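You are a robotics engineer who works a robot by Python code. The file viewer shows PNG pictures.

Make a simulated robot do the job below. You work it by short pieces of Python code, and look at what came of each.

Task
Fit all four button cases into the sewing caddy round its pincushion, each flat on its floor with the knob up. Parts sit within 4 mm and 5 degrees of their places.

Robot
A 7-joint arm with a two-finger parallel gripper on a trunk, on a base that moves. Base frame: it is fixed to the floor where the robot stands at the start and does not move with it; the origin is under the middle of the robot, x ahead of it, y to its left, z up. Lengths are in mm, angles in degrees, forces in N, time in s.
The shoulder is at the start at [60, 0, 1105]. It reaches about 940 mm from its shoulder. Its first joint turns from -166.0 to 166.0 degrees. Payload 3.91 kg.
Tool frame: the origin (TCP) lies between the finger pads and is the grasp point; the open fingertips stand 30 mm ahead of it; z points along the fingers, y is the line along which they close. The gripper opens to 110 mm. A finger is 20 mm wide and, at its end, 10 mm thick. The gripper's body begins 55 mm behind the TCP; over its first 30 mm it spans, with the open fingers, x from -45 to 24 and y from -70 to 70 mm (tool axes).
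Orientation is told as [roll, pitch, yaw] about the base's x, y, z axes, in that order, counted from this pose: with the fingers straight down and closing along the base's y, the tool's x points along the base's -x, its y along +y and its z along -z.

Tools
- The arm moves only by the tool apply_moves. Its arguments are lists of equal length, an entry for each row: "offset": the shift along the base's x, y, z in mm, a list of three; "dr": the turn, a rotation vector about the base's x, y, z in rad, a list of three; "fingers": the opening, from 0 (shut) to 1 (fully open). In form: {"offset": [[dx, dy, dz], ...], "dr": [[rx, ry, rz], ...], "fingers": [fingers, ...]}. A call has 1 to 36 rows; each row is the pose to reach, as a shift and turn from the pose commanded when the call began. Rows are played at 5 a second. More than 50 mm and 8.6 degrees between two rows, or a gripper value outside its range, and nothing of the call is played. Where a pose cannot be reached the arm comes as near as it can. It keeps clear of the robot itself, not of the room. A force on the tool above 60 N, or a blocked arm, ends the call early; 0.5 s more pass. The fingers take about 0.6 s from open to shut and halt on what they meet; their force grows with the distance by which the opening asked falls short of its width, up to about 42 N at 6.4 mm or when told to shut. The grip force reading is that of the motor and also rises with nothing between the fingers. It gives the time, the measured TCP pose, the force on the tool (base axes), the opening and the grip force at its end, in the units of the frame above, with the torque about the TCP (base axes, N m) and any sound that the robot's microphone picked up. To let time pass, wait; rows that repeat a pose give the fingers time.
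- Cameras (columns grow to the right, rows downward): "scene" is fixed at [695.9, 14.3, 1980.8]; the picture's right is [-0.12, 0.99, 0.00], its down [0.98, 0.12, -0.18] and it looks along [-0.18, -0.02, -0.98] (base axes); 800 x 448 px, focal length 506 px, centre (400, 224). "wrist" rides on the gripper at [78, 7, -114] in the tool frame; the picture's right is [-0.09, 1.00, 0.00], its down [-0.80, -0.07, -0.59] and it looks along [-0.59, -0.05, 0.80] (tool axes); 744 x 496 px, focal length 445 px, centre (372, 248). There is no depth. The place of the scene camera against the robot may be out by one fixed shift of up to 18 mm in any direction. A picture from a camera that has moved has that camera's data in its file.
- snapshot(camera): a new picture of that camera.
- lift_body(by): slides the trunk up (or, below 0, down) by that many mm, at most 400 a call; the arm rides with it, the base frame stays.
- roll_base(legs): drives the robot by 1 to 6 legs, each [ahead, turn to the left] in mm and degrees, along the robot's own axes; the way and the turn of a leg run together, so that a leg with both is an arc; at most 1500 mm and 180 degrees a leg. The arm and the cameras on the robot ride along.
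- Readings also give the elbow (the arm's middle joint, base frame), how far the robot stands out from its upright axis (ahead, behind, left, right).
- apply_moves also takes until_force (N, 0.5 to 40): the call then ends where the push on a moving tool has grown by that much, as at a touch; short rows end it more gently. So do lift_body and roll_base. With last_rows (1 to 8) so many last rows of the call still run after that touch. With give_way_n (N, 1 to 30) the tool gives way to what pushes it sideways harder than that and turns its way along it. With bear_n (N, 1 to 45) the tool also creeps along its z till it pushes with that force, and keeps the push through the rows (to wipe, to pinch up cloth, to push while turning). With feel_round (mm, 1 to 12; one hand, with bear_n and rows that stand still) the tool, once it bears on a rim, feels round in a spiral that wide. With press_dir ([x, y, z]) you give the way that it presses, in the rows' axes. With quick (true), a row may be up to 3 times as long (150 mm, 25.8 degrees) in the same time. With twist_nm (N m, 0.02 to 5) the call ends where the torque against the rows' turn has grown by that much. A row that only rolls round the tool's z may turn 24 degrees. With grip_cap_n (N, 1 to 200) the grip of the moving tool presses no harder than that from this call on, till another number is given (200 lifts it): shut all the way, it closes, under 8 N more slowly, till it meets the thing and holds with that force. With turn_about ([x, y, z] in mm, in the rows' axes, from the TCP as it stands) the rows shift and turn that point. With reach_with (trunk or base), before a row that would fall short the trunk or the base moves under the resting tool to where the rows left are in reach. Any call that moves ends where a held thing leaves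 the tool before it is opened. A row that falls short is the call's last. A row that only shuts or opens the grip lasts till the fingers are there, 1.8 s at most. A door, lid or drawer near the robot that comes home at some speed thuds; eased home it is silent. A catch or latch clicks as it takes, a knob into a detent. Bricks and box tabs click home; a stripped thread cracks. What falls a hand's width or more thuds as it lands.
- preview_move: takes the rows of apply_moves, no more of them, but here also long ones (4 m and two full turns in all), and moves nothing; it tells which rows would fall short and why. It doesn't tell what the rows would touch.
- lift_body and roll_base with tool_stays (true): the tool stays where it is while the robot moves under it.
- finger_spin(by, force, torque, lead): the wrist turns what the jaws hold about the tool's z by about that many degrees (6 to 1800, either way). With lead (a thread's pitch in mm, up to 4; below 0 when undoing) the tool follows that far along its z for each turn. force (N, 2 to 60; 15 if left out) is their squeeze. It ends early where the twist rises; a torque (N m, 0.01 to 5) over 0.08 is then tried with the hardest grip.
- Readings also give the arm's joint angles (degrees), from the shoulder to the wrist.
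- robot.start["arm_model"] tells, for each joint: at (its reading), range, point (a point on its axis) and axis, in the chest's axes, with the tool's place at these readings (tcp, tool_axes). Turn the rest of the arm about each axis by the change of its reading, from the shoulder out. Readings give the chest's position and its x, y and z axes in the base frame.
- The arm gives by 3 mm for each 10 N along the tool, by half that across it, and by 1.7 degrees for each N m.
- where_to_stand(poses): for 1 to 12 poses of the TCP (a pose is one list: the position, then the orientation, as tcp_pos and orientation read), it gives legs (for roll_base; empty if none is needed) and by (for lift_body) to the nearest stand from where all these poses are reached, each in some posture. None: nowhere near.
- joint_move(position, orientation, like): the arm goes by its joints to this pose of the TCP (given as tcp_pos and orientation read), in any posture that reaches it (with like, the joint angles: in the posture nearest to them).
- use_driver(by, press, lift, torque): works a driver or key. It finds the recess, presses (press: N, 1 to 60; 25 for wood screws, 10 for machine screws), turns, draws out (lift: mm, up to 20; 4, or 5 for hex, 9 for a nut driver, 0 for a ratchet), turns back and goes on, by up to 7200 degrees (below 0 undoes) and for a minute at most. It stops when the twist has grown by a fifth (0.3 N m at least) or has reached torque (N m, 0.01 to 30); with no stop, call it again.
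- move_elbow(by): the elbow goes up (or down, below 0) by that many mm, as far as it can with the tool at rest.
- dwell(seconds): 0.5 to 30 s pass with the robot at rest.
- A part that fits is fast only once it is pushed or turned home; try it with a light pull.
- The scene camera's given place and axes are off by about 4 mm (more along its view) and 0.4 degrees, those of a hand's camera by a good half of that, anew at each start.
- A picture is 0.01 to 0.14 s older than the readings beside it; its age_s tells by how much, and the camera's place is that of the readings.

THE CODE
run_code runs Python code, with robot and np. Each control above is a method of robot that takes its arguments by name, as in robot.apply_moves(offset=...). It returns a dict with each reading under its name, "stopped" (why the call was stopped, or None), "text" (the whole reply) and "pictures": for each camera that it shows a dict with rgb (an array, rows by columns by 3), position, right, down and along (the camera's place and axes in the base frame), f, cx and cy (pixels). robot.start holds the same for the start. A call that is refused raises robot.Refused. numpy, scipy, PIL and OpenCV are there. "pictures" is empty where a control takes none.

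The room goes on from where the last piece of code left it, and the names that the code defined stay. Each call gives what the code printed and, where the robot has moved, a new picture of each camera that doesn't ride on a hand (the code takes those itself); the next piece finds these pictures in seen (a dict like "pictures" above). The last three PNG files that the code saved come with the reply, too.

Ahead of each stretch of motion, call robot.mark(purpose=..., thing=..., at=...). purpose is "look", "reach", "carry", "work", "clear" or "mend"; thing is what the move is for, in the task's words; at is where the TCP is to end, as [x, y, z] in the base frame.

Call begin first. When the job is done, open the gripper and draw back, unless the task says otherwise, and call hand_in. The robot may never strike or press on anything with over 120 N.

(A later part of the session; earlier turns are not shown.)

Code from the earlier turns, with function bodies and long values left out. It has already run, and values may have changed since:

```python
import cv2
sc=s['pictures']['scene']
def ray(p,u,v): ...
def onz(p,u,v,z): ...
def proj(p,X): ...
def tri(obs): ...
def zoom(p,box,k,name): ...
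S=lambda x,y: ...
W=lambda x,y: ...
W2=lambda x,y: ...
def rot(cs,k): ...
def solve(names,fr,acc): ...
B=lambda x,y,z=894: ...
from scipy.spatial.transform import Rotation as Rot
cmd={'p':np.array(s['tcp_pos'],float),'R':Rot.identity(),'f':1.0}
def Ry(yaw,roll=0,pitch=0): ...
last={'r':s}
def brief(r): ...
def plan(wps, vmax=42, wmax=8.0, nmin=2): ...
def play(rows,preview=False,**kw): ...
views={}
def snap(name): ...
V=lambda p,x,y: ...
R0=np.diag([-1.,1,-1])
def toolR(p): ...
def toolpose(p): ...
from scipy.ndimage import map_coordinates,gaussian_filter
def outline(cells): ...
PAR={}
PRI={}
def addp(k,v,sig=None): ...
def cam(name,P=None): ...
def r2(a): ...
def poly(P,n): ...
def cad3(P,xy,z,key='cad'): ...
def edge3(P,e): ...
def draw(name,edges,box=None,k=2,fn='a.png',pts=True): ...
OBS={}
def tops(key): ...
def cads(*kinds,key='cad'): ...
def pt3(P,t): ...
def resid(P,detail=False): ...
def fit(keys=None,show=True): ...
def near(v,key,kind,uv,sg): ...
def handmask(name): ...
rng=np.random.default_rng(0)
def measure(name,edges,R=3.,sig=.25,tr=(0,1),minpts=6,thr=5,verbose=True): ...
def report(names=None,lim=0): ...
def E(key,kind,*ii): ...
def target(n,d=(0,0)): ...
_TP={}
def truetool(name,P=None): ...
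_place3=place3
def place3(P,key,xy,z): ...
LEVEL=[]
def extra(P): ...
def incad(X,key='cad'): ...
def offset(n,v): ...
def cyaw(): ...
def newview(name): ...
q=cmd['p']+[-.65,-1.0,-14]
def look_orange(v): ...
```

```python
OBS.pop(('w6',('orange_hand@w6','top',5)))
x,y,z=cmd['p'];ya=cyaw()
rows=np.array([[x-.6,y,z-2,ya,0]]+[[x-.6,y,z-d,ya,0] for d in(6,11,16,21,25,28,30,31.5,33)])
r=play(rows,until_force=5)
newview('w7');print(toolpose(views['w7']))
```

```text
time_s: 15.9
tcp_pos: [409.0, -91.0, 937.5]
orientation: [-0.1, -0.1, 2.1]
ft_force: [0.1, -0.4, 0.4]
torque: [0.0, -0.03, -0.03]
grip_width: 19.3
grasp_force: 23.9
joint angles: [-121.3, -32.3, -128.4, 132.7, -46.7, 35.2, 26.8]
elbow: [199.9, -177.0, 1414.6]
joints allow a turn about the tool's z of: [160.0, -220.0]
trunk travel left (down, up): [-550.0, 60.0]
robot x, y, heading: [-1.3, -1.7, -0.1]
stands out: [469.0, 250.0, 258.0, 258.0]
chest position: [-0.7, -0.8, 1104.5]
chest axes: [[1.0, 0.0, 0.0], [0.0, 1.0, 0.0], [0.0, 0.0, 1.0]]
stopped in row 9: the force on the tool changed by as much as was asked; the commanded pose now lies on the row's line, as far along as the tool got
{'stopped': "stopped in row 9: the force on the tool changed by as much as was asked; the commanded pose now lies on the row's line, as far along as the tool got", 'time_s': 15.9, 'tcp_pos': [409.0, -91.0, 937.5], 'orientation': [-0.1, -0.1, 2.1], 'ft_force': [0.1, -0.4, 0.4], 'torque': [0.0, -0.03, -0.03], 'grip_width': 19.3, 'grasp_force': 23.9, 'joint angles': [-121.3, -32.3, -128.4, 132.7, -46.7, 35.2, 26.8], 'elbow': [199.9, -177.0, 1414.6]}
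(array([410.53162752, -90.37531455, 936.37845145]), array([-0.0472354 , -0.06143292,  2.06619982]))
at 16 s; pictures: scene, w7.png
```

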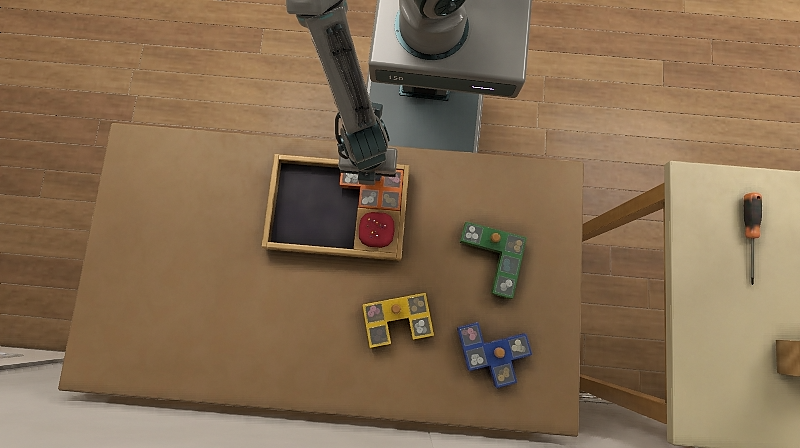

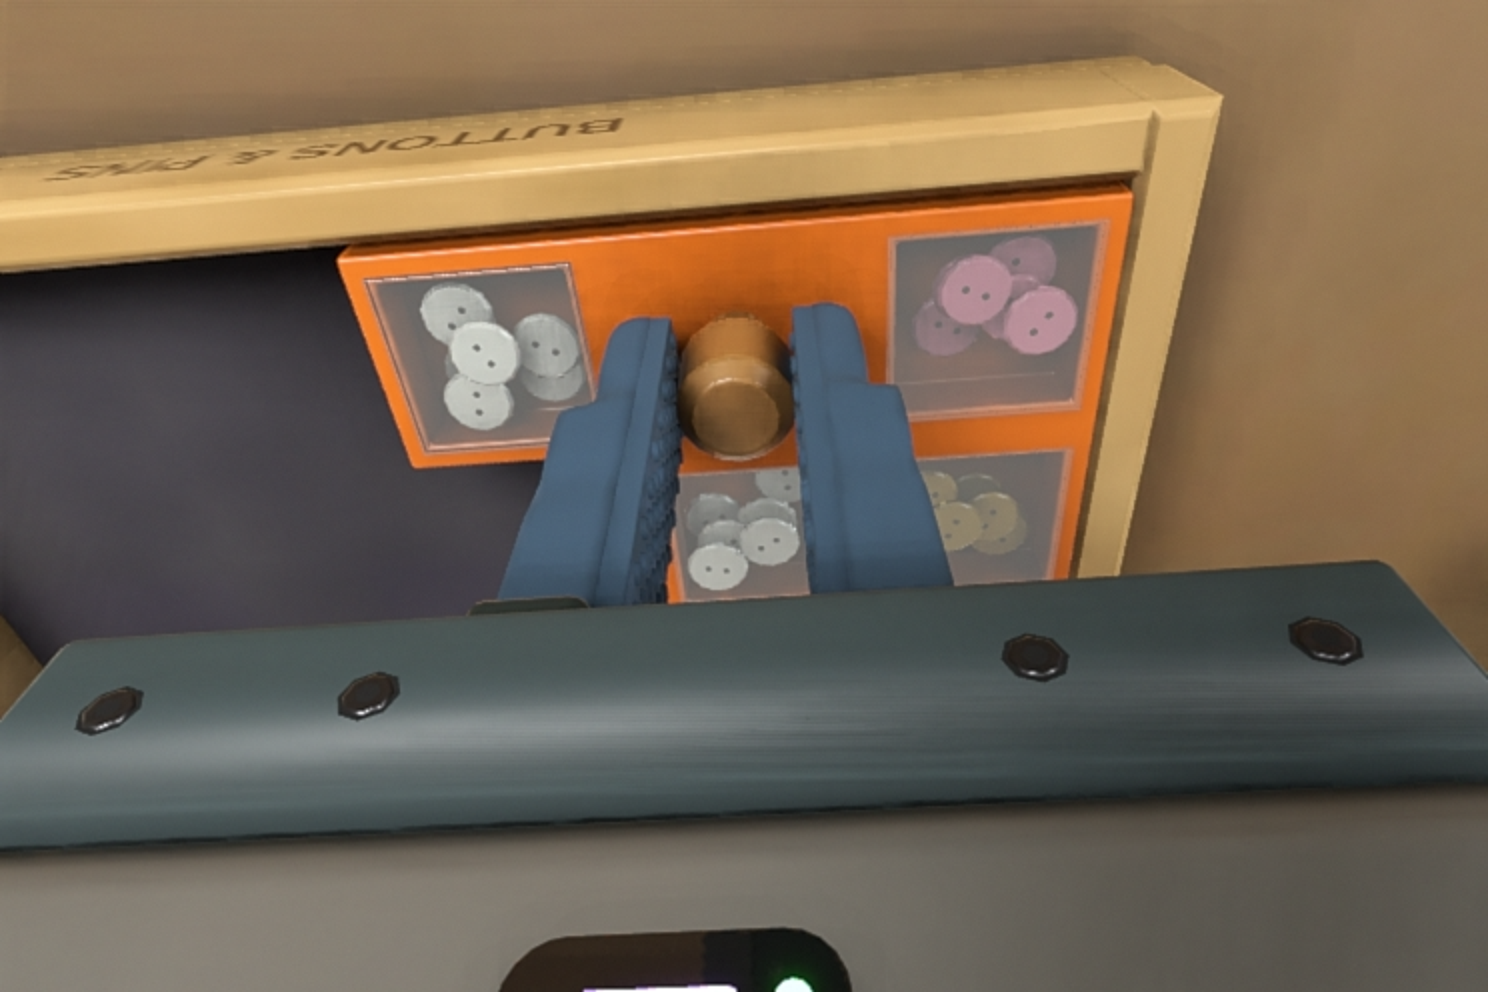

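```python
v='w7'
cmd['p']=np.array([x-.6,y,936.5]);cmd['R']=Ry(ya)
for R_ in (5,2.5):
    measure(v,E('orange_hand@'+v,'top',1,2),R=2.5)
    measure(v,E('cad','in',3),R=R_,tr=(.55,1))
    measure(v,E('cad','out',2),R=R_)
    measure(v,E('cad','fl',0),R=R_)
    measure(v,E('cad','out',3),R=2,sig=1)
    fit(['v_'+v,'orange_hand'],show=R_<3)
report([v]);offset('orange',v)
def shift(a,b,box):
    A=cv2.cvtColor(a['rgb'],cv2.COLOR_RGB2GRAY).astype(np.float32);Bm=cv2.cvtColor(b['rgb'],cv2.COLOR_RGB2GRAY).astype(np.float32)
    M=np.array([[1,0,box[0]],[0,1,box[1]]],np.float32)
    cc,M=cv2.findTransformECC(A[box[1]:box[3],box[0]:box[2]],Bm,M,cv2.MOTION_TRANSLATION,(3,100,1e-6),None,3)
    return round(cc,3),((M[:,2]-box[:2])*2.2).round(2)
print('caddy shift mm (right,down)',shift(sc,seen['scene'],(355,212,412,266)),shift(sc,seen['scene'],(258,225,310,262)))
draw(v,tops('orange_hand@'+v)+cads('in','out'),fn='w7.png')
```

```text
cost 62.5 n 311
v_w7 [-0.01 -0.92 -0.02 -0.02 -0.    0.01] +- [0.13 0.19 0.18 0.04 0.04 0.04]
orange_hand [ -0.29   0.75 -35.7   -0.1   -0.   -90.4 ] +- [0.05 0.09 0.07 0.12 0.15 0.07]
w7 ('orange_hand@w7', 'top', 1) [-0.04 -0.08]
w7 ('orange_hand@w7', 'top', 2) [-0.11 -0.08]
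w7 ('cad', 'in', 3) [-0.01  0.07]
w7 ('cad', 'out', 2) [-0.06  0.1 ]
w7 ('cad', 'fl', 0) [-0.04 -0.02]
w7 ('cad', 'out', 3) [-0.67 -0.05]
bottom corners in caddy frame
 [[-91.19 138.55  11.99]
 [-91.36   1.92  12.16]
 [-46.69   1.86  12.13]
 [-46.64  47.84  12.08]
 [ -0.65  47.79  12.05]
 [ -0.54 138.44  11.94]]
to go [ 0.   -1.23] yaw 0.07 above floor 0.9 tool [410.53 -91.33 936.36] cmd [408.60550516 -92.37025032 936.5       ]
caddy shift mm (right,down) (0.924, array([ 0.5 , -0.04])) (0.995, array([-0.8, -0.1]))
at 16 s; pictures: w7.png
```

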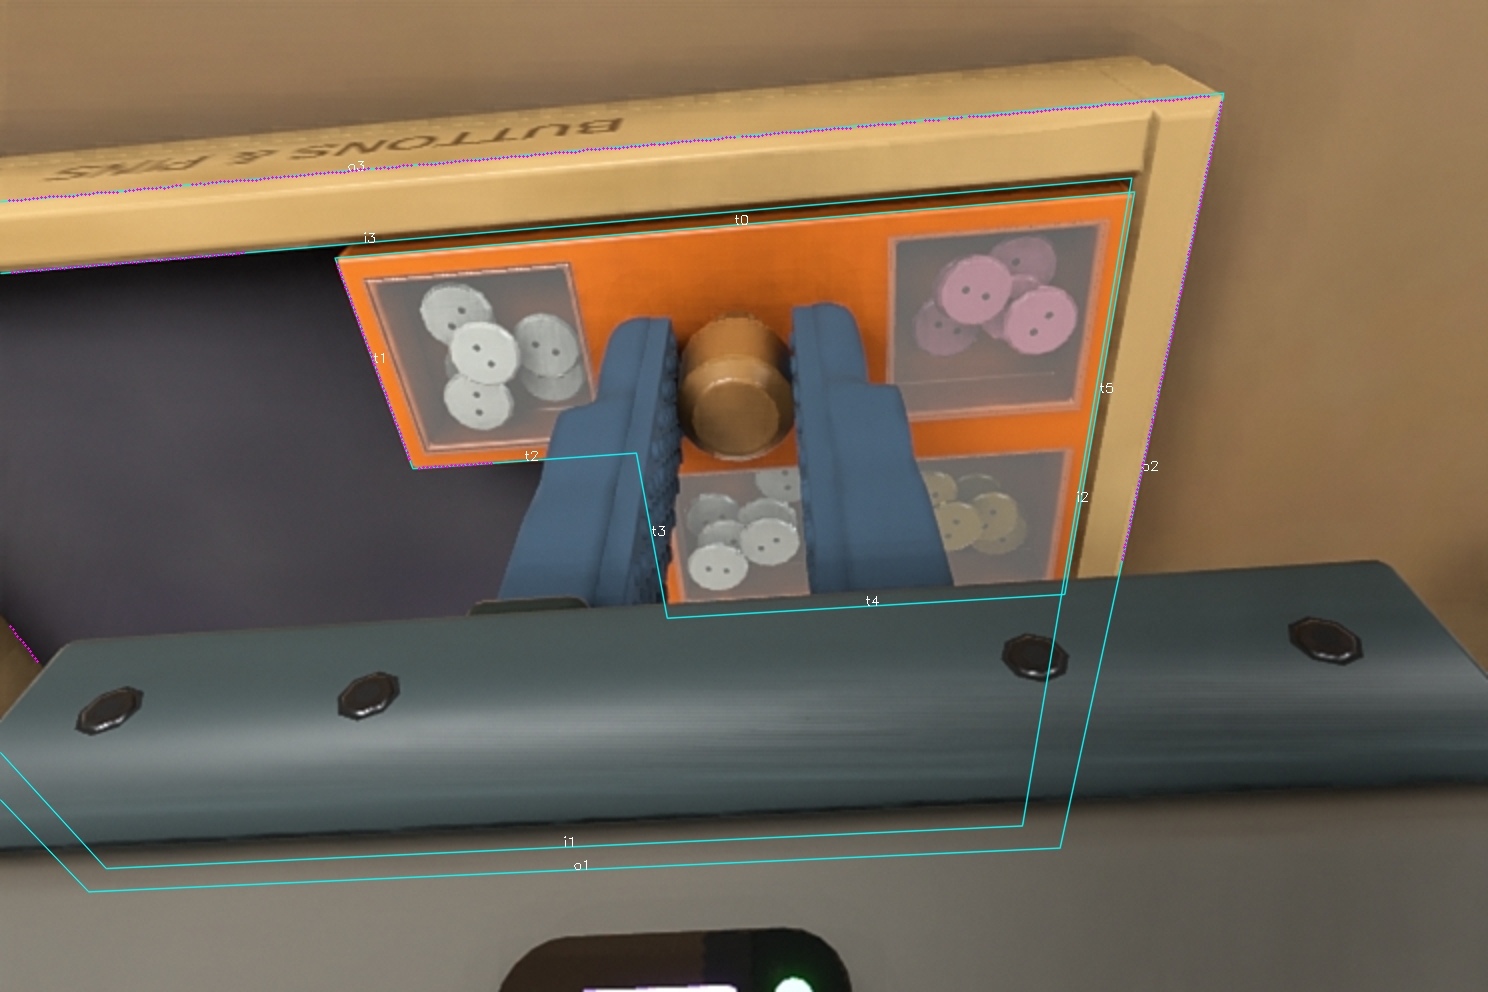

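```python
x,y,z=cmd['p'];ya=cyaw()
robot.mark(purpose='clear',thing='orange button case',at=[x,y,975])
r=play(np.array([[x,y,z,ya,.36],[x,y,z+2,ya,.38],[x,y,z+18,ya,.40],[x+1,y+2,z+42,ya,.40]]))
G=PAR['green'].copy()
robot.mark(purpose='reach',thing='green button case',at=[G[0],G[1],924])
rows=plan([(425,-45,1005,0,.42),(500,160,1005,-7.5,.42),(G[0],G[1],985,G[2],.42)],vmax=42)
r=play(rows)
newview('w8');print(toolpose(views['w8']))
draw('w8',tops('green'),fn='w8.png')
```

```text
{'stopped': None, 'time_s': 17.4, 'tcp_pos': [408.0, -92.1, 976.1], 'orientation': [-0.2, -0.1, 2.1], 'ft_force': [0.5, -0.1, -0.2], 'torque': [-0.02, -0.01, -0.03], 'grip_width': 44.4, 'grasp_force': 0.1, 'joint angles': [-114.3, -28.1, -120.3, 131.9, -39.4, 40.0, 20.7], 'elbow': [170.1, -162.9, 1433.5]}
{'stopped': None, 'time_s': 20.0, 'tcp_pos': [515.3, 190.5, 985.1], 'orientation': [0.2, 0.1, -8.2], 'ft_force': [0.1, 0.5, 0.8], 'torque': [0.03, 0.01, -0.01], 'grip_width': 46.2, 'grasp_force': 0.1, 'joint angles': [-158.6, -47.8, -117.1, 105.9, -49.8, 59.3, 70.6], 'elbow': [345.0, -74.9, 1346.0]}
(array([516.4237468 , 190.78711235, 984.46721972]), array([ 0.23059529,  0.07258653, -8.22831307]))
at 20 s; pictures: scene, w8.png
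```

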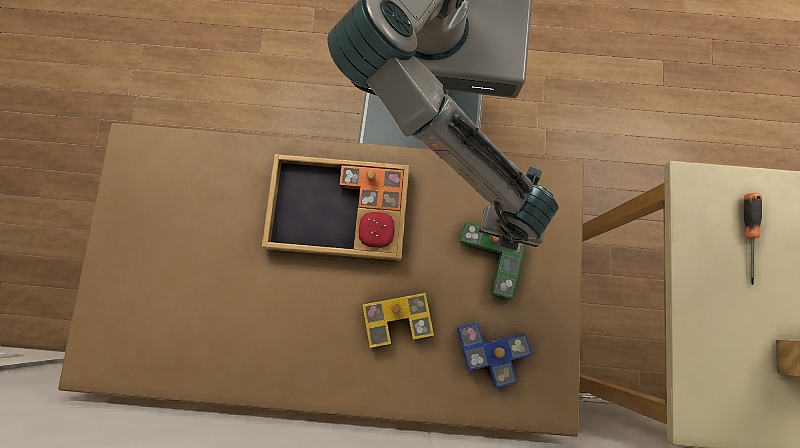

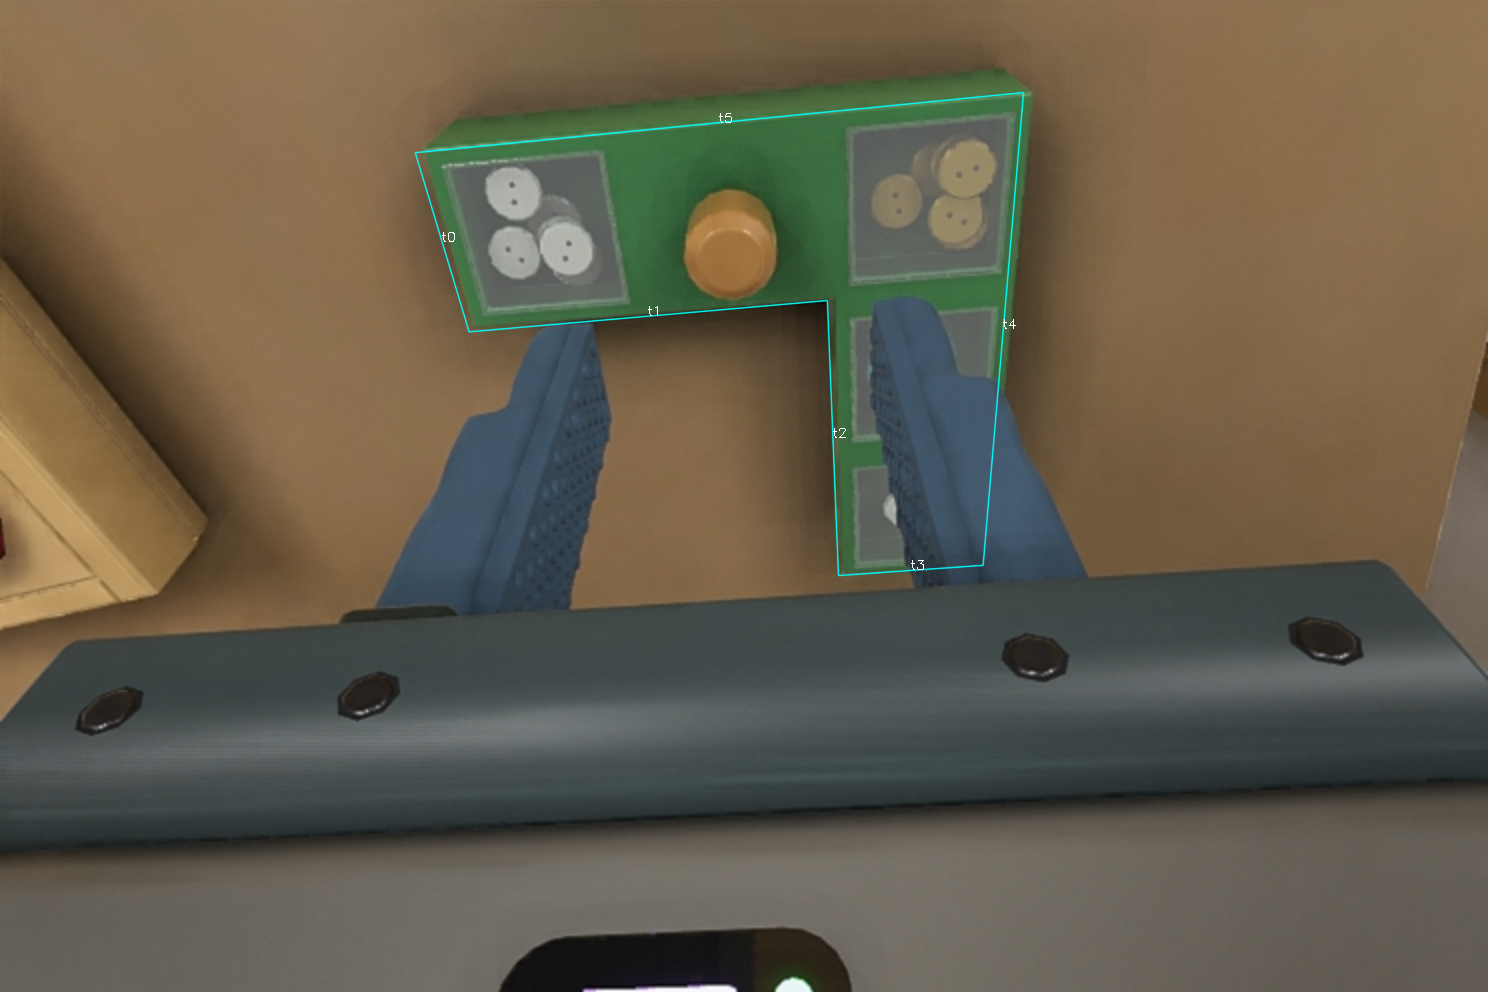

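```python
v='w8'
measure(v,tops('green')+E('green','bot',5),R=6)
fit(['green','v_w8'],show=False)
measure(v,tops('green')+E('green','bot',5),R=2.5)
measure(v,E('cad','out',1,2),R=4,sig=.5)
fit();report([v])
print(truetool(v)[0],cmd['p'])
draw(v,tops('green')+cads('out','in'),fn='w8.png')
```

```text
cost 113.2 n 327
wc [-3.41  1.38  0.24  0.08  0.19  0.05] +- [0.79 0.75 2.2  0.06 0.08 0.1 ]
scc [  8.02 -10.86   0.4    0.17  -0.05  -0.24] +- [5.59 4.85 2.96 0.23 0.29 0.11]
a [45.92] +- [0.11]
c [0.63] +- [0.05]
h [25.73] +- [0.22]
zt [863.16] +- [2.28]
kh [24.4] +- [0.52]
orange [ 445.29 -411.73   -3.23] +- [0.64 0.63 0.12]
green [513.93 190.44  -8.86] +- [0.85 0.8  0.13]
yellow [688.3   -3.43  17.19] +- [0.78 0.84 0.37]
blue [751.2  217.81  21.14] +- [1.09 1.04 0.36]
cad [ 481.39 -158.6     1.85] +- [0.57 0.56 0.11]
cin [ 92.68 138.65] +- [0.23 0.22]
cw [12.25] +- [0.08]
crim [35.33] +- [0.39]
cfl [11.22] +- [0.4]
cpin [ 0.46 46.48] +- [0.75 0.65]
v_w0 [ 0.53 -0.3  -0.02 -0.    0.   -0.01] +- [0.5  0.5  0.47 0.04 0.04 0.04]
v_w1 [-0.14  0.18 -0.15 -0.   -0.    0.  ] +- [0.59 0.59 0.31 0.04 0.04 0.04]
v_w2 [-0.38  0.56  0.3   0.01  0.   -0.01] +- [0.44 0.44 0.29 0.04 0.04 0.04]
orange_2 [ 441.15 -495.18   -2.33] +- [0.8  0.81 0.12]
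v_w3 [ 0.38 -0.56  0.38 -0.01 -0.01  0.  ] +- [0.44 0.44 0.27 0.04 0.04 0.04]
v_w4 [ 0.    0.    0.23  0.   -0.   -0.  ] +- [0.6  0.6  0.29 0.04 0.04 0.04]
v_w5 [-0.46  0.76 -0.13  0.02  0.01 -0.01] +- [0.32 0.33 0.32 0.04 0.04 0.04]
orange_hand [-2.200e-01  2.200e-01 -3.552e+01 -5.000e-02  7.000e-02 -9.027e+01] +- [0.65 0.64 2.24 0.14 0.17 0.12]
v_w6 [-0.19 -0.38 -0.86  0.    0.02 -0.  ] +- [0.32 0.33 0.32 0.04 0.04 0.04]
v_w7 [-0.14 -0.46  0.26 -0.01 -0.    0.  ] +- [0.32 0.33 0.32 0.04 0.04 0.04]
v_w8 [ 0.38  0.23 -0.02 -0.   -0.02  0.02] +- [0.51 0.5  0.31 0.04 0.04 0.04]
w8 ('green', 'top', 0) [ 0.01 -0.18]
w8 ('green', 'top', 1) [-0.16 -0.71]
w8 ('green', 'top', 2) [1.85 0.79]
w8 ('green', 'top', 4) [0.93 0.21]
w8 ('green', 'top', 5) [-0.33 -1.93]
w8 ('green', 'bot', 5) [ 1.36 -0.11]
w8 ('cad', 'out', 1) [-0.34 -0.09]
w8 ('cad', 'out', 2) [ 0.21 -0.57]
[516.85048293 191.03721467 984.47928711] [513.28446733 189.01122719 985.        ]
at 20 s; pictures: w8.png
```

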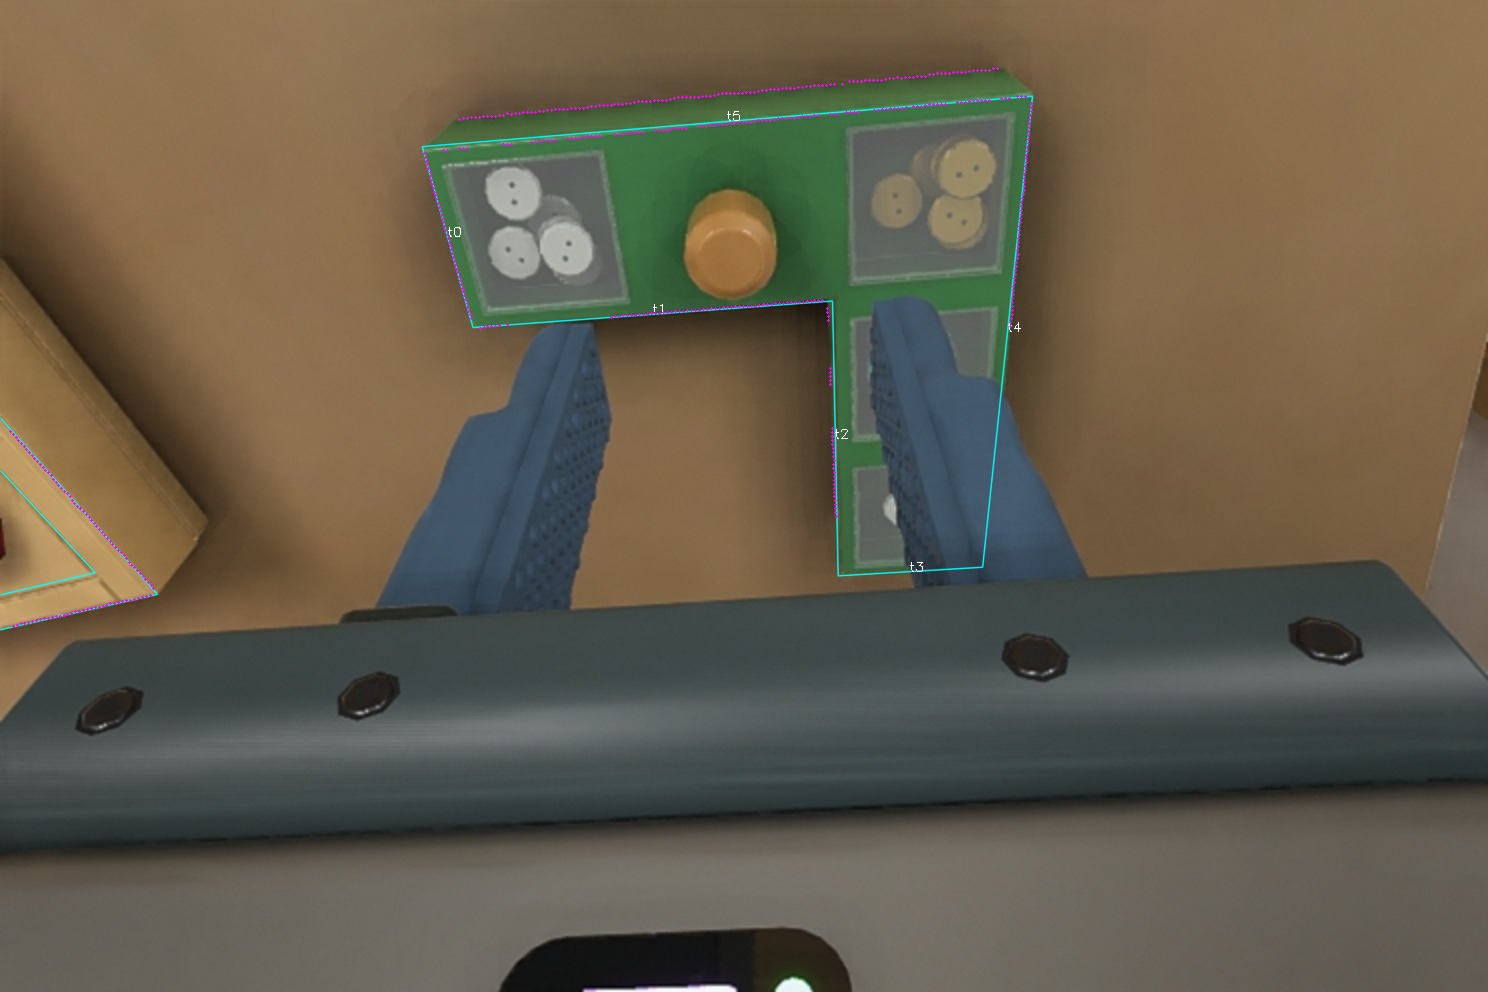

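```python
def fit(keys=None,show=True,it=12):
    keys=keys or list(PAR);sz=np.cumsum([0]+[len(PAR[k]) for k in keys])
    def un(x):
        P=dict(PAR);P.update({k:x[sz[i]:sz[i+1]] for i,k in enumerate(keys)});return P
    def f(x):
        P=un(x);return np.r_[resid(P),np.concatenate([(P[k]-PRI[k][0])/PRI[k][1] for k in keys]),extra(P)]
    x=np.concatenate([PAR[k] for k in keys]);nr=len(resid(PAR));J=None
    for i in range(it):
        r_=f(x)
        if J is None or i in(2,6): J=np.stack([(f(x+1e-3*np.eye(len(x))[j])-r_)/1e-3 for j in range(len(x))],1)
        w=np.ones(len(r_));w[:nr]=1/np.sqrt(1+(r_[:nr]/2)**2) if i>0 else 1
        H=J.T@(J*w[:,None]);dx=-np.linalg.solve(H,J.T@(w*r_));x=x+dx
        if i>2 and np.abs(dx).max()<2e-3: break
    PAR.update({k:v.copy() for k,v in un(x).items()});sd=np.sqrt(np.diag(np.linalg.inv(H)))
    if show:
        print('chi2',round(float((w*r_**2).sum()),1),'n',len(r_)-len(x))
        for i,k in enumerate(keys):
            if show is True or k in show: print(k,np.round(PAR[k],2).tolist(),'+-',sd[sz[i]:sz[i+1]].round(2))
np.set_printoptions(suppress=True)
fit(show=False)
measure(v,tops('green')+E('green','bot',5),R=2.5);OBS[(v,('green','top',5))]['sig']=1
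fit();report([v])
print(truetool(v)[0],cmd['p'])
draw(v,tops('green')+cads('out','in'),(190,20,560,300),4,fn='w8.png')
```

```text
chi2 174.9 n 327
wc [-3.44, 1.39, 0.25, 0.08, 0.21, 0.04] +- [0.79 0.75 2.2  0.06 0.08 0.1 ]
scc [7.51, -10.73, 0.5, 0.17, -0.06, -0.2] +- [5.58 4.79 2.95 0.23 0.29 0.11]
a [45.9] +- [0.11]
c [0.58] +- [0.05]
h [25.6] +- [0.22]
zt [863.2] +- [2.28]
kh [24.42] +- [0.49]
orange [445.29, -411.71, -3.22] +- [0.64 0.63 0.12]
green [513.64, 190.46, -8.71] +- [0.85 0.8  0.14]
yellow [688.15, -3.27, 17.22] +- [0.77 0.83 0.37]
blue [750.95, 218.04, 21.17] +- [1.08 1.03 0.35]
cad [481.34, -158.56, 1.85] +- [0.57 0.56 0.11]
cin [92.66, 138.66] +- [0.23 0.22]
cw [12.25] +- [0.08]
crim [35.24] +- [0.38]
cfl [11.14] +- [0.4]
cpin [0.39, 46.5] +- [0.75 0.64]
v_w0 [0.57, -0.3, 0.03, -0.0, -0.0, -0.01] +- [0.5  0.5  0.47 0.04 0.04 0.04]
v_w1 [-0.13, 0.18, -0.11, -0.0, -0.0, 0.0] +- [0.59 0.59 0.31 0.04 0.04 0.04]
v_w2 [-0.38, 0.58, 0.3, 0.01, 0.0, -0.0] +- [0.44 0.44 0.29 0.04 0.04 0.04]
orange_2 [441.14, -495.16, -2.33] +- [0.8  0.81 0.12]
v_w3 [0.38, -0.58, 0.36, -0.0, -0.0, 0.0] +- [0.44 0.44 0.27 0.04 0.04 0.04]
v_w4 [0.0, 0.0, 0.21, 0.0, -0.0, -0.0] +- [0.6  0.6  0.29 0.04 0.04 0.04]
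v_w5 [-0.48, 0.78, -0.13, 0.02, 0.01, -0.01] +- [0.31 0.33 0.32 0.04 0.04 0.04]
orange_hand [-0.2, 0.2, -35.6, -0.11, 0.12, -90.25] +- [0.65 0.64 2.24 0.14 0.17 0.12]
v_w6 [-0.21, -0.37, -0.86, 0.0, 0.02, -0.0] +- [0.32 0.33 0.32 0.04 0.04 0.04]
v_w7 [-0.18, -0.45, 0.26, -0.01, -0.0, 0.0] +- [0.32 0.33 0.32 0.04 0.04 0.04]
v_w8 [0.41, 0.19, -0.09, -0.0, -0.01, 0.02] +- [0.51 0.5  0.3  0.04 0.04 0.04]
w8 ('cad', 'out', 1) [-0.35 -0.09]
w8 ('cad', 'out', 2) [ 0.24 -0.56]
w8 ('green', 'top', 0) [-0.1  -0.17]
w8 ('green', 'top', 1) [ 0.04 -0.26]
w8 ('green', 'top', 2) [1.98 1.09]
w8 ('green', 'top', 4) [0.73 0.2 ]
w8 ('green', 'top', 5) [-1.3  -2.47]
w8 ('green', 'bot', 5) [ 0.56 -0.47]
[516.86540083 190.9914019  984.38852945] [513.28446733 189.01122719 985.        ]
at 20 s; pictures: w8.png
```

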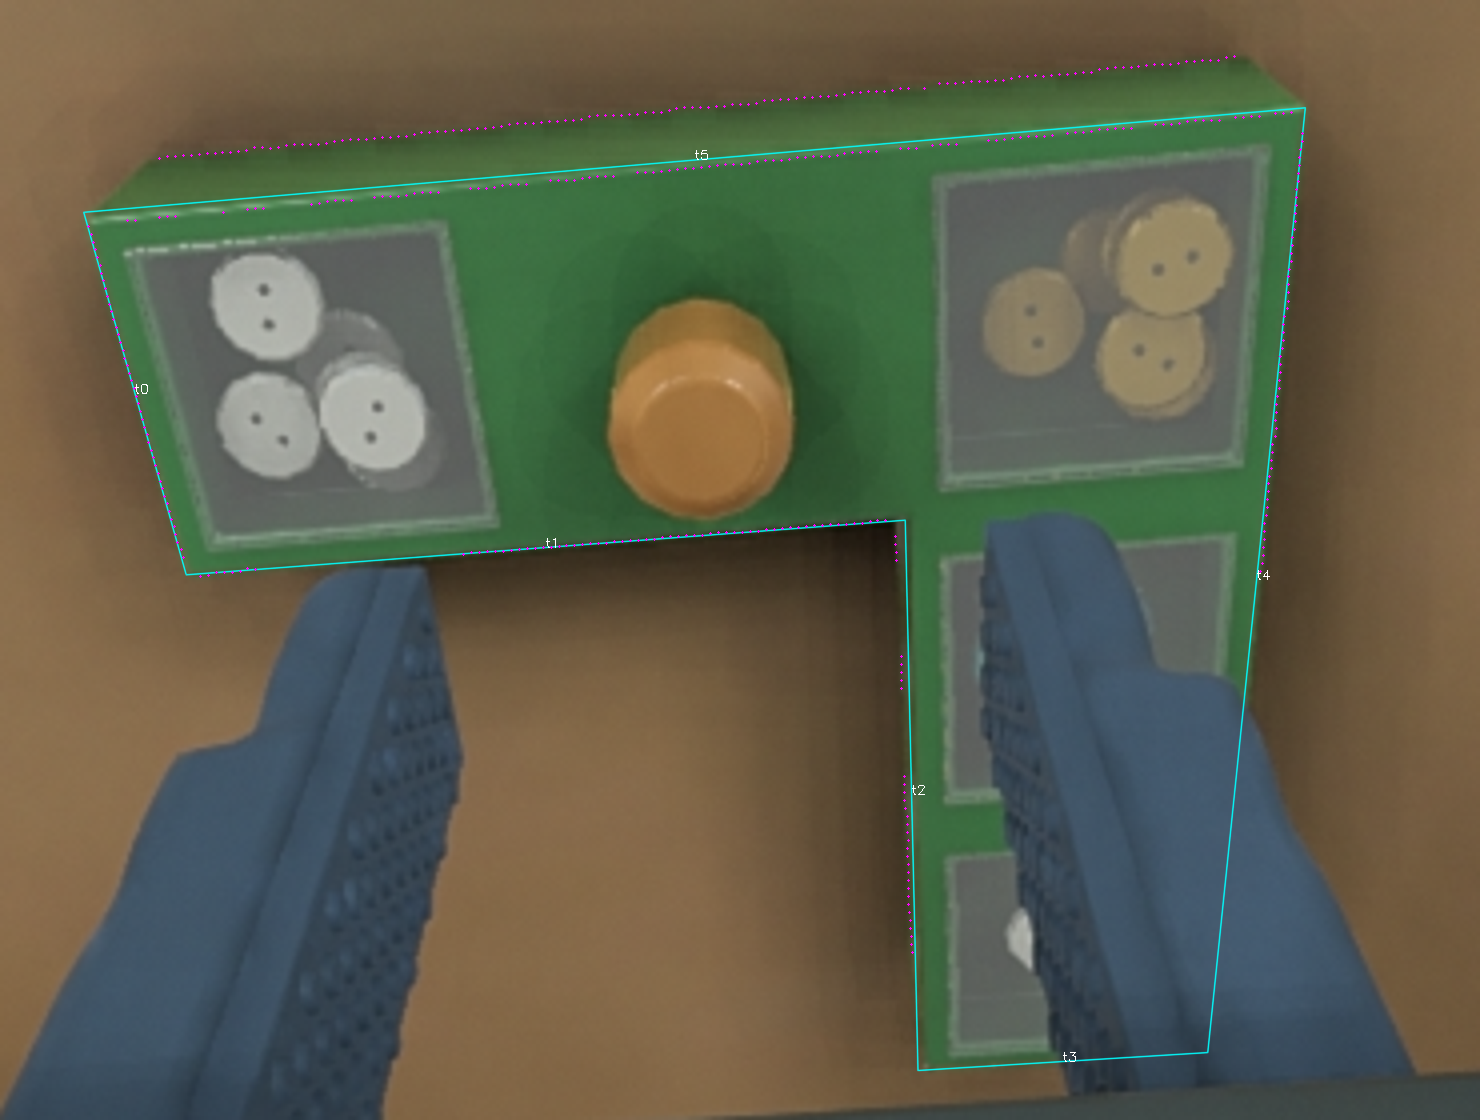

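```python
def sil(key,v):
    p=cam(v);out=[]
    for e in tops(key):
        X=edge3(PAR,e);d=X[1]-X[0];n=np.array([d[1],-d[0],0]);n/=np.linalg.norm(n)
        out.append((key,'bot',e[2]) if (p['position']-X[0])@n>0 else e)
    return out
def drop(v,pref):
    for k in [k for k in OBS if k[0]==v and k[1][0].startswith(pref)]: OBS.pop(k)
drop(v,'green');print(sil('green',v))
measure(v,sil('green',v),R=2.5)
fit(show=['green','a','c','h','v_w8','wc']);report([v])
for vv,e,d in resid(PAR,True):
    if vv=='sc' and e[0]=='green':print(e,d)
```

```text
[('green', 'top', 0), ('green', 'top', 1), ('green', 'bot', 2), ('green', 'top', 3), ('green', 'top', 4), ('green', 'bot', 5)]
chi2 160.0 n 327
wc [-3.18, 1.24, 0.29, 0.05, 0.15, 0.04] +- [0.79 0.75 2.2  0.06 0.07 0.1 ]
a [45.97] +- [0.11]
c [0.64] +- [0.05]
h [25.53] +- [0.22]
green [513.61, 190.64, -8.24] +- [0.85 0.8  0.13]
v_w8 [0.4, 0.2, 0.03, 0.0, -0.03, 0.01] +- [0.51 0.5  0.3  0.04 0.04 0.04]
w8 ('cad', 'out', 1) [-0.41 -0.14]
w8 ('cad', 'out', 2) [ 0.14 -0.59]
w8 ('green', 'top', 0) [0.06 0.38]
w8 ('green', 'top', 1) [-0.16  0.29]
w8 ('green', 'bot', 2) [-0.07 -0.13]
w8 ('green', 'top', 3) [-2.05 -1.91]
w8 ('green', 'top', 4) [0.16 0.09]
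w8 ('green', 'bot', 5) [-0.35  0.03]
('green', 'top', 0) [ 0.29 -0.09]
('green', 'top', 5) [-0.68  0.46]
('green', 'top', 4) [-0.39  0.07]
('green', 'top', 3) [0.28 0.3 ]
('green', 'top', 2) [ 0.51 -0.35]
('green', 'top', 1) [ 0.47 -0.34]
('green', 'top', 1) [-0.28 -0.28]
('green', 'top', 2) [-0.45 -0.45]
('green', 'top', 3) [0.23 0.27]
('green', 'top', 4) [-0.98 -0.93]
('green', 'top', 5) [0.02 0.05]
at 20 s; pictures: none, as the robot has not moved
```

```python
OBS.pop((v,('green','top',3)))
def knob_ok(name,key):
    p=cam(name);u,v_=proj(p,place3(PAR,key,[0,0],PAR['kh'][0])[0]);c=p['rgb'][int(v_)-8:int(v_)+8,int(u)-8:int(u)+8].reshape(-1,3).mean(0);return (u,v_),c
def grab(n,v,vname):
    t,R=truetool(v);K=PAR[n];d=np.r_[K[:2],PAR['zt'][0]+PAR['h'][0]+35]-t
    q=cmd['p']+d;ya=cyaw()+((K[2]+GY[n]-Rot.from_matrix(R@R0).as_euler('xyz',degrees=True)[2]+180)%360-180)
    print('move',d.round(2),ya)
    r=play(plan([(q[0],q[1],q[2]+28,ya,.40),(*q,ya,.38)],vmax=28))
    newview(vname);measure(vname,sil(n,vname),R=6)
    k=[e for (vv,e) in OBS if vv==vname];print(len(k),'edges')
    fit(['v_'+vname,n],show=False);measure(vname,sil(n,vname),R=2.5);fit(['v_'+vname,n]);report([vname])
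    t,R=truetool(vname);e=R.T@(place3(PAR,n,[0,0],0)[0]-t);print('knob in tool',e.round(2))
    draw(vname,tops(n),fn=vname+'.png')
    return len(k)>=3 and np.abs(e[:2]).max()<3 and not r['stopped']
GY={'green':0,'yellow':0,'blue':-90}
if grab('green','w8','w9'):
    r=play(np.array([[*cmd['p'],cyaw(),0.0]]),grip_cap_n=25);newview('w10')
```

```text
move [ -3.27  -0.38 -60.81] -8.165650489918972
{'stopped': None, 'time_s': 21.4, 'tcp_pos': [510.2, 188.5, 925.3], 'orientation': [0.2, 0.1, -8.2], 'ft_force': [0.2, 1.1, -0.2], 'torque': [-0.01, -0.01, 0.04], 'grip_width': 43.1, 'grasp_force': 0.1, 'joint angles': [-158.1, -56.8, -116.3, 108.4, -61.6, 58.2, 78.5], 'elbow': [375.3, -91.3, 1298.4]}
5 edges
chi2 165.0 n 335
v_w9 [-0.28, -0.12, 2.29, -0.01, -0.01, -0.01] +- [0.16 0.16 0.14 0.04 0.04 0.04]
green [513.67, 190.63, -8.25] +- [0.07 0.06 0.06]
w9 ('green', 'top', 0) [-0.32 -0.24]
w9 ('green', 'top', 1) [0.85 2.13]
w9 ('green', 'bot', 2) [-0.16 -0.24]
w9 ('green', 'top', 4) [-0.22 -0.52]
w9 ('green', 'bot', 5) [0.37 0.4 ]
knob in tool [-2.25  2.9  38.7 ]
{'stopped': None, 'time_s': 22.7, 'tcp_pos': [510.5, 188.6, 925.1], 'orientation': [0.1, 0.1, -8.2], 'ft_force': [-0.1, 0.6, 1.1], 'torque': [0.05, 0.0, 0.0], 'grip_width': 18.9, 'grasp_force': 22.3, 'joint angles': [-158.2, -56.8, -116.4, 108.3, -61.6, 58.2, 78.4], 'elbow': [375.7, -91.0, 1300.9]}
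at 23 s; pictures: scene, w9.png, w10.png
```

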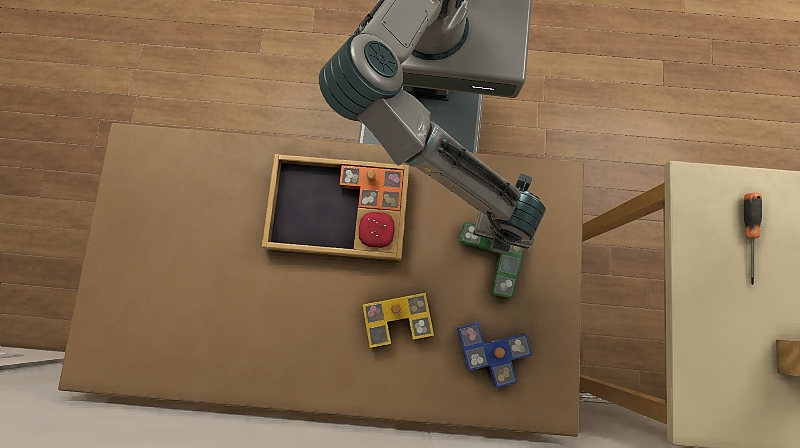

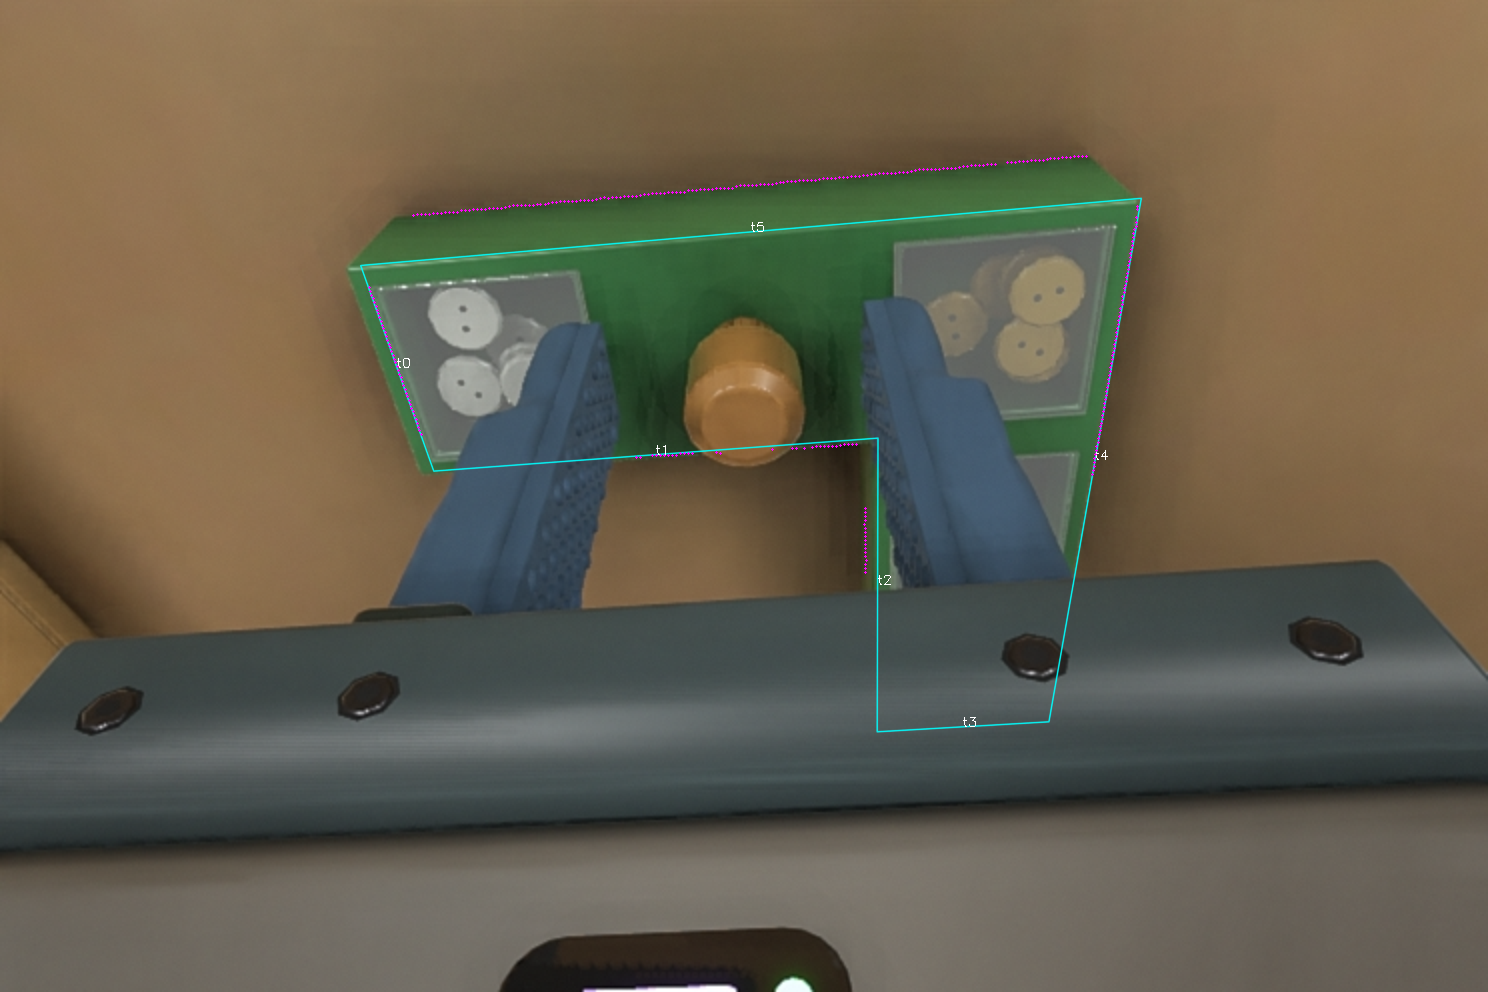

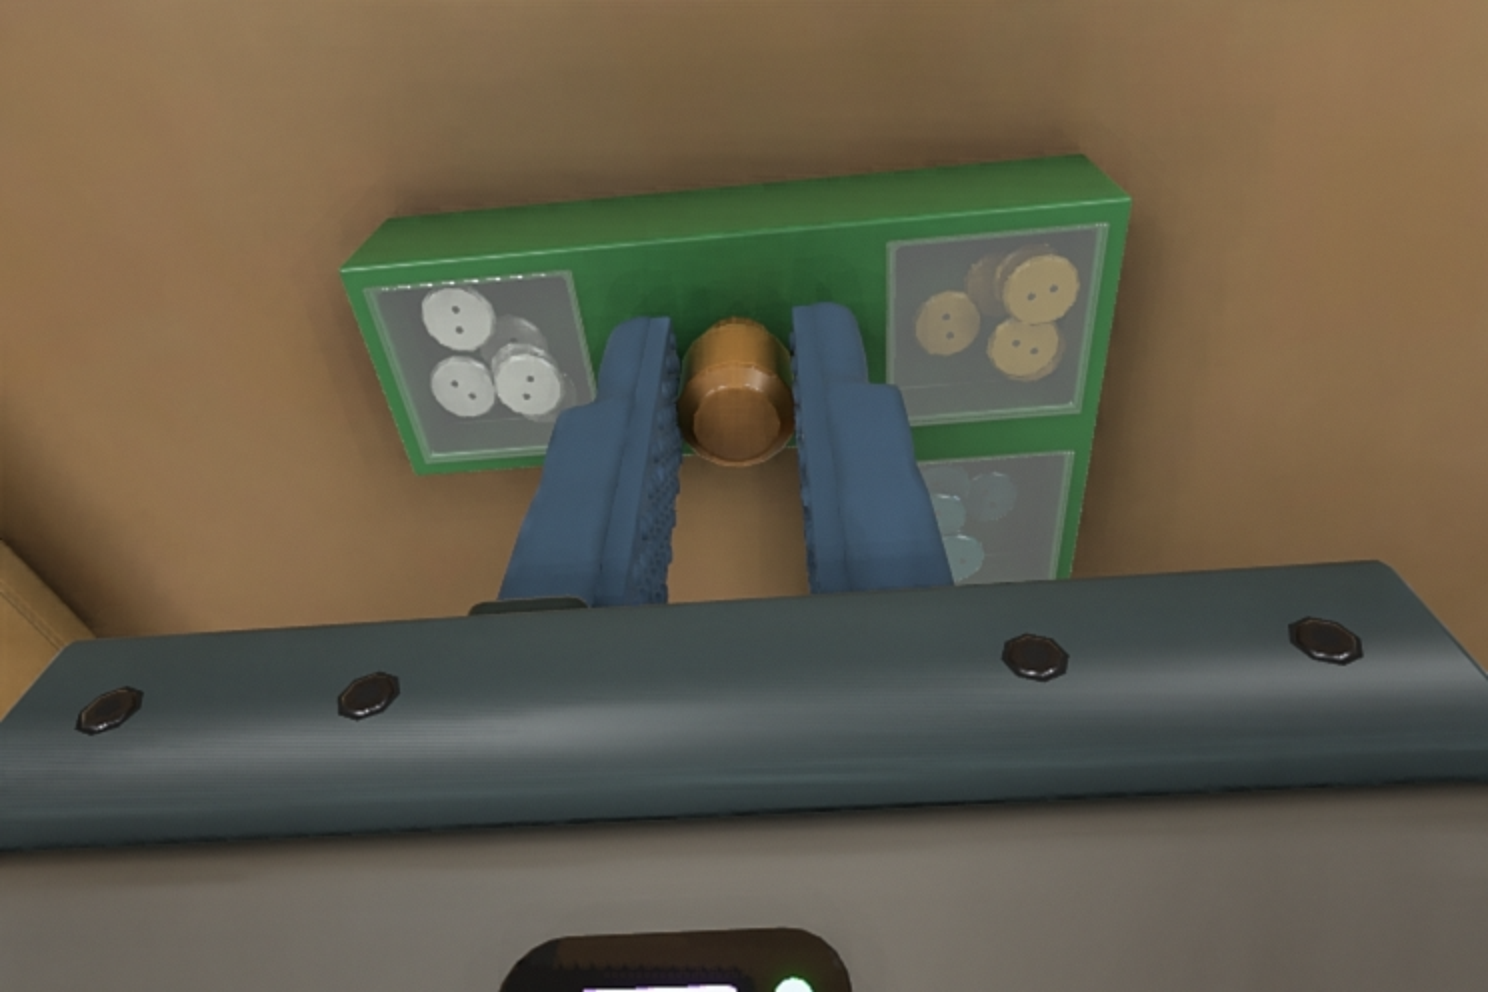

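```python
COL={'green':np.array([-.75,1,-.25]),'orange':np.array([1,-.6,-.4]),'yellow':np.array([.1,.9,-1]),'blue':np.array([-.8,-.2,1])}
def measure(name,edges,R=3.,sig=.25,tr=(0,1),minpts=6,thr=5,pol=None):
    p=cam(name);img=gaussian_filter(p['rgb'].astype(float),(.5,.5,0));m=handmask(name);H,Wd=m.shape
    for e in edges:
        OBS.pop((name,e),None)
        X=edge3(PAR,e);Xs=X[0]+np.outer(np.linspace(tr[0],tr[1],600),X[1]-X[0])
        Xs=Xs[(Xs-p['position'])@p['along']>20]
        if len(Xs)<5: continue
        q=proj(p,Xs);L=np.linalg.norm(q[-1]-q[0]);d=(q[-1]-q[0])/L;n=np.array([-d[1],d[0]])
        D3=X[1]-X[0];o3=np.array([D3[1],-D3[0],0]);o3/=np.linalg.norm(o3);mid=Xs[len(Xs)//2]
        if (proj(p,mid+o3)-proj(p,mid))@n<0: n=-n      # n points outward
        ts=np.arange(3.5,L-3.5,2.);c=q[0]+np.outer(ts,d)
        ok=(c[:,0]>R+2)&(c[:,0]<Wd-R-2)&(c[:,1]>R+2)&(c[:,1]<H-R-2);ts=ts[ok];c=c[ok]
        if len(ts)<minpts: continue
        ok=np.all([m[(c+k*n)[:,1].astype(int),(c+k*n)[:,0].astype(int)]==0 for k in(-R,0,R)],0);ts=ts[ok];c=c[ok]
        if len(ts)<minpts: continue
        ss=np.arange(-R-1,R+1.01,.25);pr=0
        for k in(-.7,0,.7):
            G=c[:,None]+k*d+ss[None,:,None]*n
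            pr=pr+np.stack([map_coordinates(img[...,j],[G[...,1]-.5,G[...,0]-.5],order=3,mode='nearest') for j in range(3)],-1)/3
        dv=pr[:,4:]-pr[:,:-4];g=np.linalg.norm(dv,axis=-1);s2=ss[2:-2]
        cv_=pol if pol is not None else COL.get(e[0].split('_')[0])
        gs=g if cv_ is None else g*(dv@cv_<-1.5)
        T=[];D=[]
        for i in range(len(ts)):
            j=int(np.argmax(gs[i]))
            if j in(0,g.shape[1]-1) or gs[i,j]<thr or g[i,j]<max(g[i,j-1],g[i,j+1]): continue
            a,b,c_=g[i,j-1:j+2];T.append(ts[i]);D.append(s2[j]+.25*.5*(a-c_)/(a-2*b+c_-1e-9))
        if len(T)<minpts: continue
        T=np.array(T);D=np.array(D);best=None
        for _ in range(150):
            i,j=rng.choice(len(T),2,replace=False);k=(D[i]-D[j])/(T[i]-T[j])
            if abs(k)>.06: continue
            inl=np.abs(D-D[i]-k*(T-T[i]))<.45
            if best is None or inl.sum()>best.sum(): best=inl
        if best is None or best.sum()<max(minpts,.4*len(T)): continue
        co=np.polyfit(T[best],D[best],1);te=T[best].mean()+np.array([-1,1])*T[best].std()
        OBS[(name,e)]={'ends':q[0]+np.outer(te,d)+np.outer(np.polyval(co,te),n),'sig':sig*np.sqrt(1+15/best.sum()),'pts':q[0]+np.outer(T[best],d)+np.outer(D[best],n)}
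drop('w9','green');PAR['v_w9'][:]=0
addp('green_hand',[1.2,.2,-35.7,0,0,0]);LEVEL.append(('green_hand@w10',.25))
for R_ in(6,2.5):
    measure('w10',sil('green_hand@w10','w10'),R=R_);fit(['green_hand','v_w10'],show=R_<3)
report(['w10'])
T,yw=target('green');print(T,yw)
gh=PAR['green_hand'];ty=yw-gh[5];Tt=T-r2(ty)@gh[:2]
robot.mark(purpose='carry',thing='green button case',at=[Tt[0],Tt[1],936])
x,y,z=cmd['p']
rows=plan([(x,y-2,965,-8,0),(498,110,1035,12,0),(466,-200,1035,84,0),(Tt[0],Tt[1],1000,ty,0),(Tt[0],Tt[1],976,ty,0)],vmax=40,wmax=7.5)
print(rows.round(0))
pv=play(rows,preview=True)
if 'every row is in reach' in pv['text'] and abs(gh[5])<2:
    r=play(rows);newview('w11')
    draw('w11',tops('green_hand@w11')+cads('in','out'),fn='w11.png')
```

```text
chi2 129.8 n 336
green_hand [0.77, 0.13, -35.4, -0.02, -0.24, 0.11] +- [0.1  0.12 0.12 0.2  0.21 0.1 ]
v_w10 [0.0, -0.0, -0.73, -0.0, 0.01, 0.0] +- [0.6  0.6  0.19 0.04 0.04 0.04]
w10 ('green_hand@w10', 'top', 0) [0.01 0.22]
w10 ('green_hand@w10', 'top', 1) [-0.16 -0.48]
w10 ('green_hand@w10', 'top', 4) [ 0.24 -0.03]
w10 ('green_hand@w10', 'bot', 5) [-0.04 -0.24]
[ 462.10285568 -274.18314943] 91.85276954754914
[[ 510.  189.  934.   -8.    0.]
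 [ 510.  187.  963.   -8.    0.]
 [ 507.  170.  998.   -4.    0.]
 [ 503.  143. 1022.    3.    0.]
 [ 499.  115. 1035.   11.    0.]
 [ 495.   86. 1035.   18.    0.]
 [ 491.   58. 1035.   25.    0.]
 [ 488.   31. 1035.   33.    0.]
 [ 485.    3. 1035.   40.    0.]
 [ 482.  -24. 1035.   48.    0.]
 [ 478.  -53. 1035.   55.    0.]
 [ 475.  -84. 1035.   62.    0.]
 [ 472. -117. 1035.   70.    0.]
 [ 469. -155. 1035.   77.    0.]
 [ 466. -194. 1035.   83.    0.]
 [ 464. -232. 1029.   88.    0.]
 [ 463. -267. 1012.   91.    0.]
 [ 462. -275.  986.   92.    0.]
 [ 462. -275.  976.   92.    0.]]
19 every row is in reach
{'stopped': None, 'time_s': 26.9, 'tcp_pos': [463.7, -275.7, 972.3], 'orientation': [0.0, 0.2, 91.8], 'ft_force': [-0.2, 0.2, -0.6], 'torque': [0.01, -0.05, -0.01], 'grip_width': 18.9, 'grasp_force': 21.7, 'joint angles': [-94.6, -68.8, -96.5, 107.2, -71.5, 78.1, -73.1], 'elbow': [126.5, -349.2, 1239.9]}
at 27 s; pictures: scene, w11.png
```

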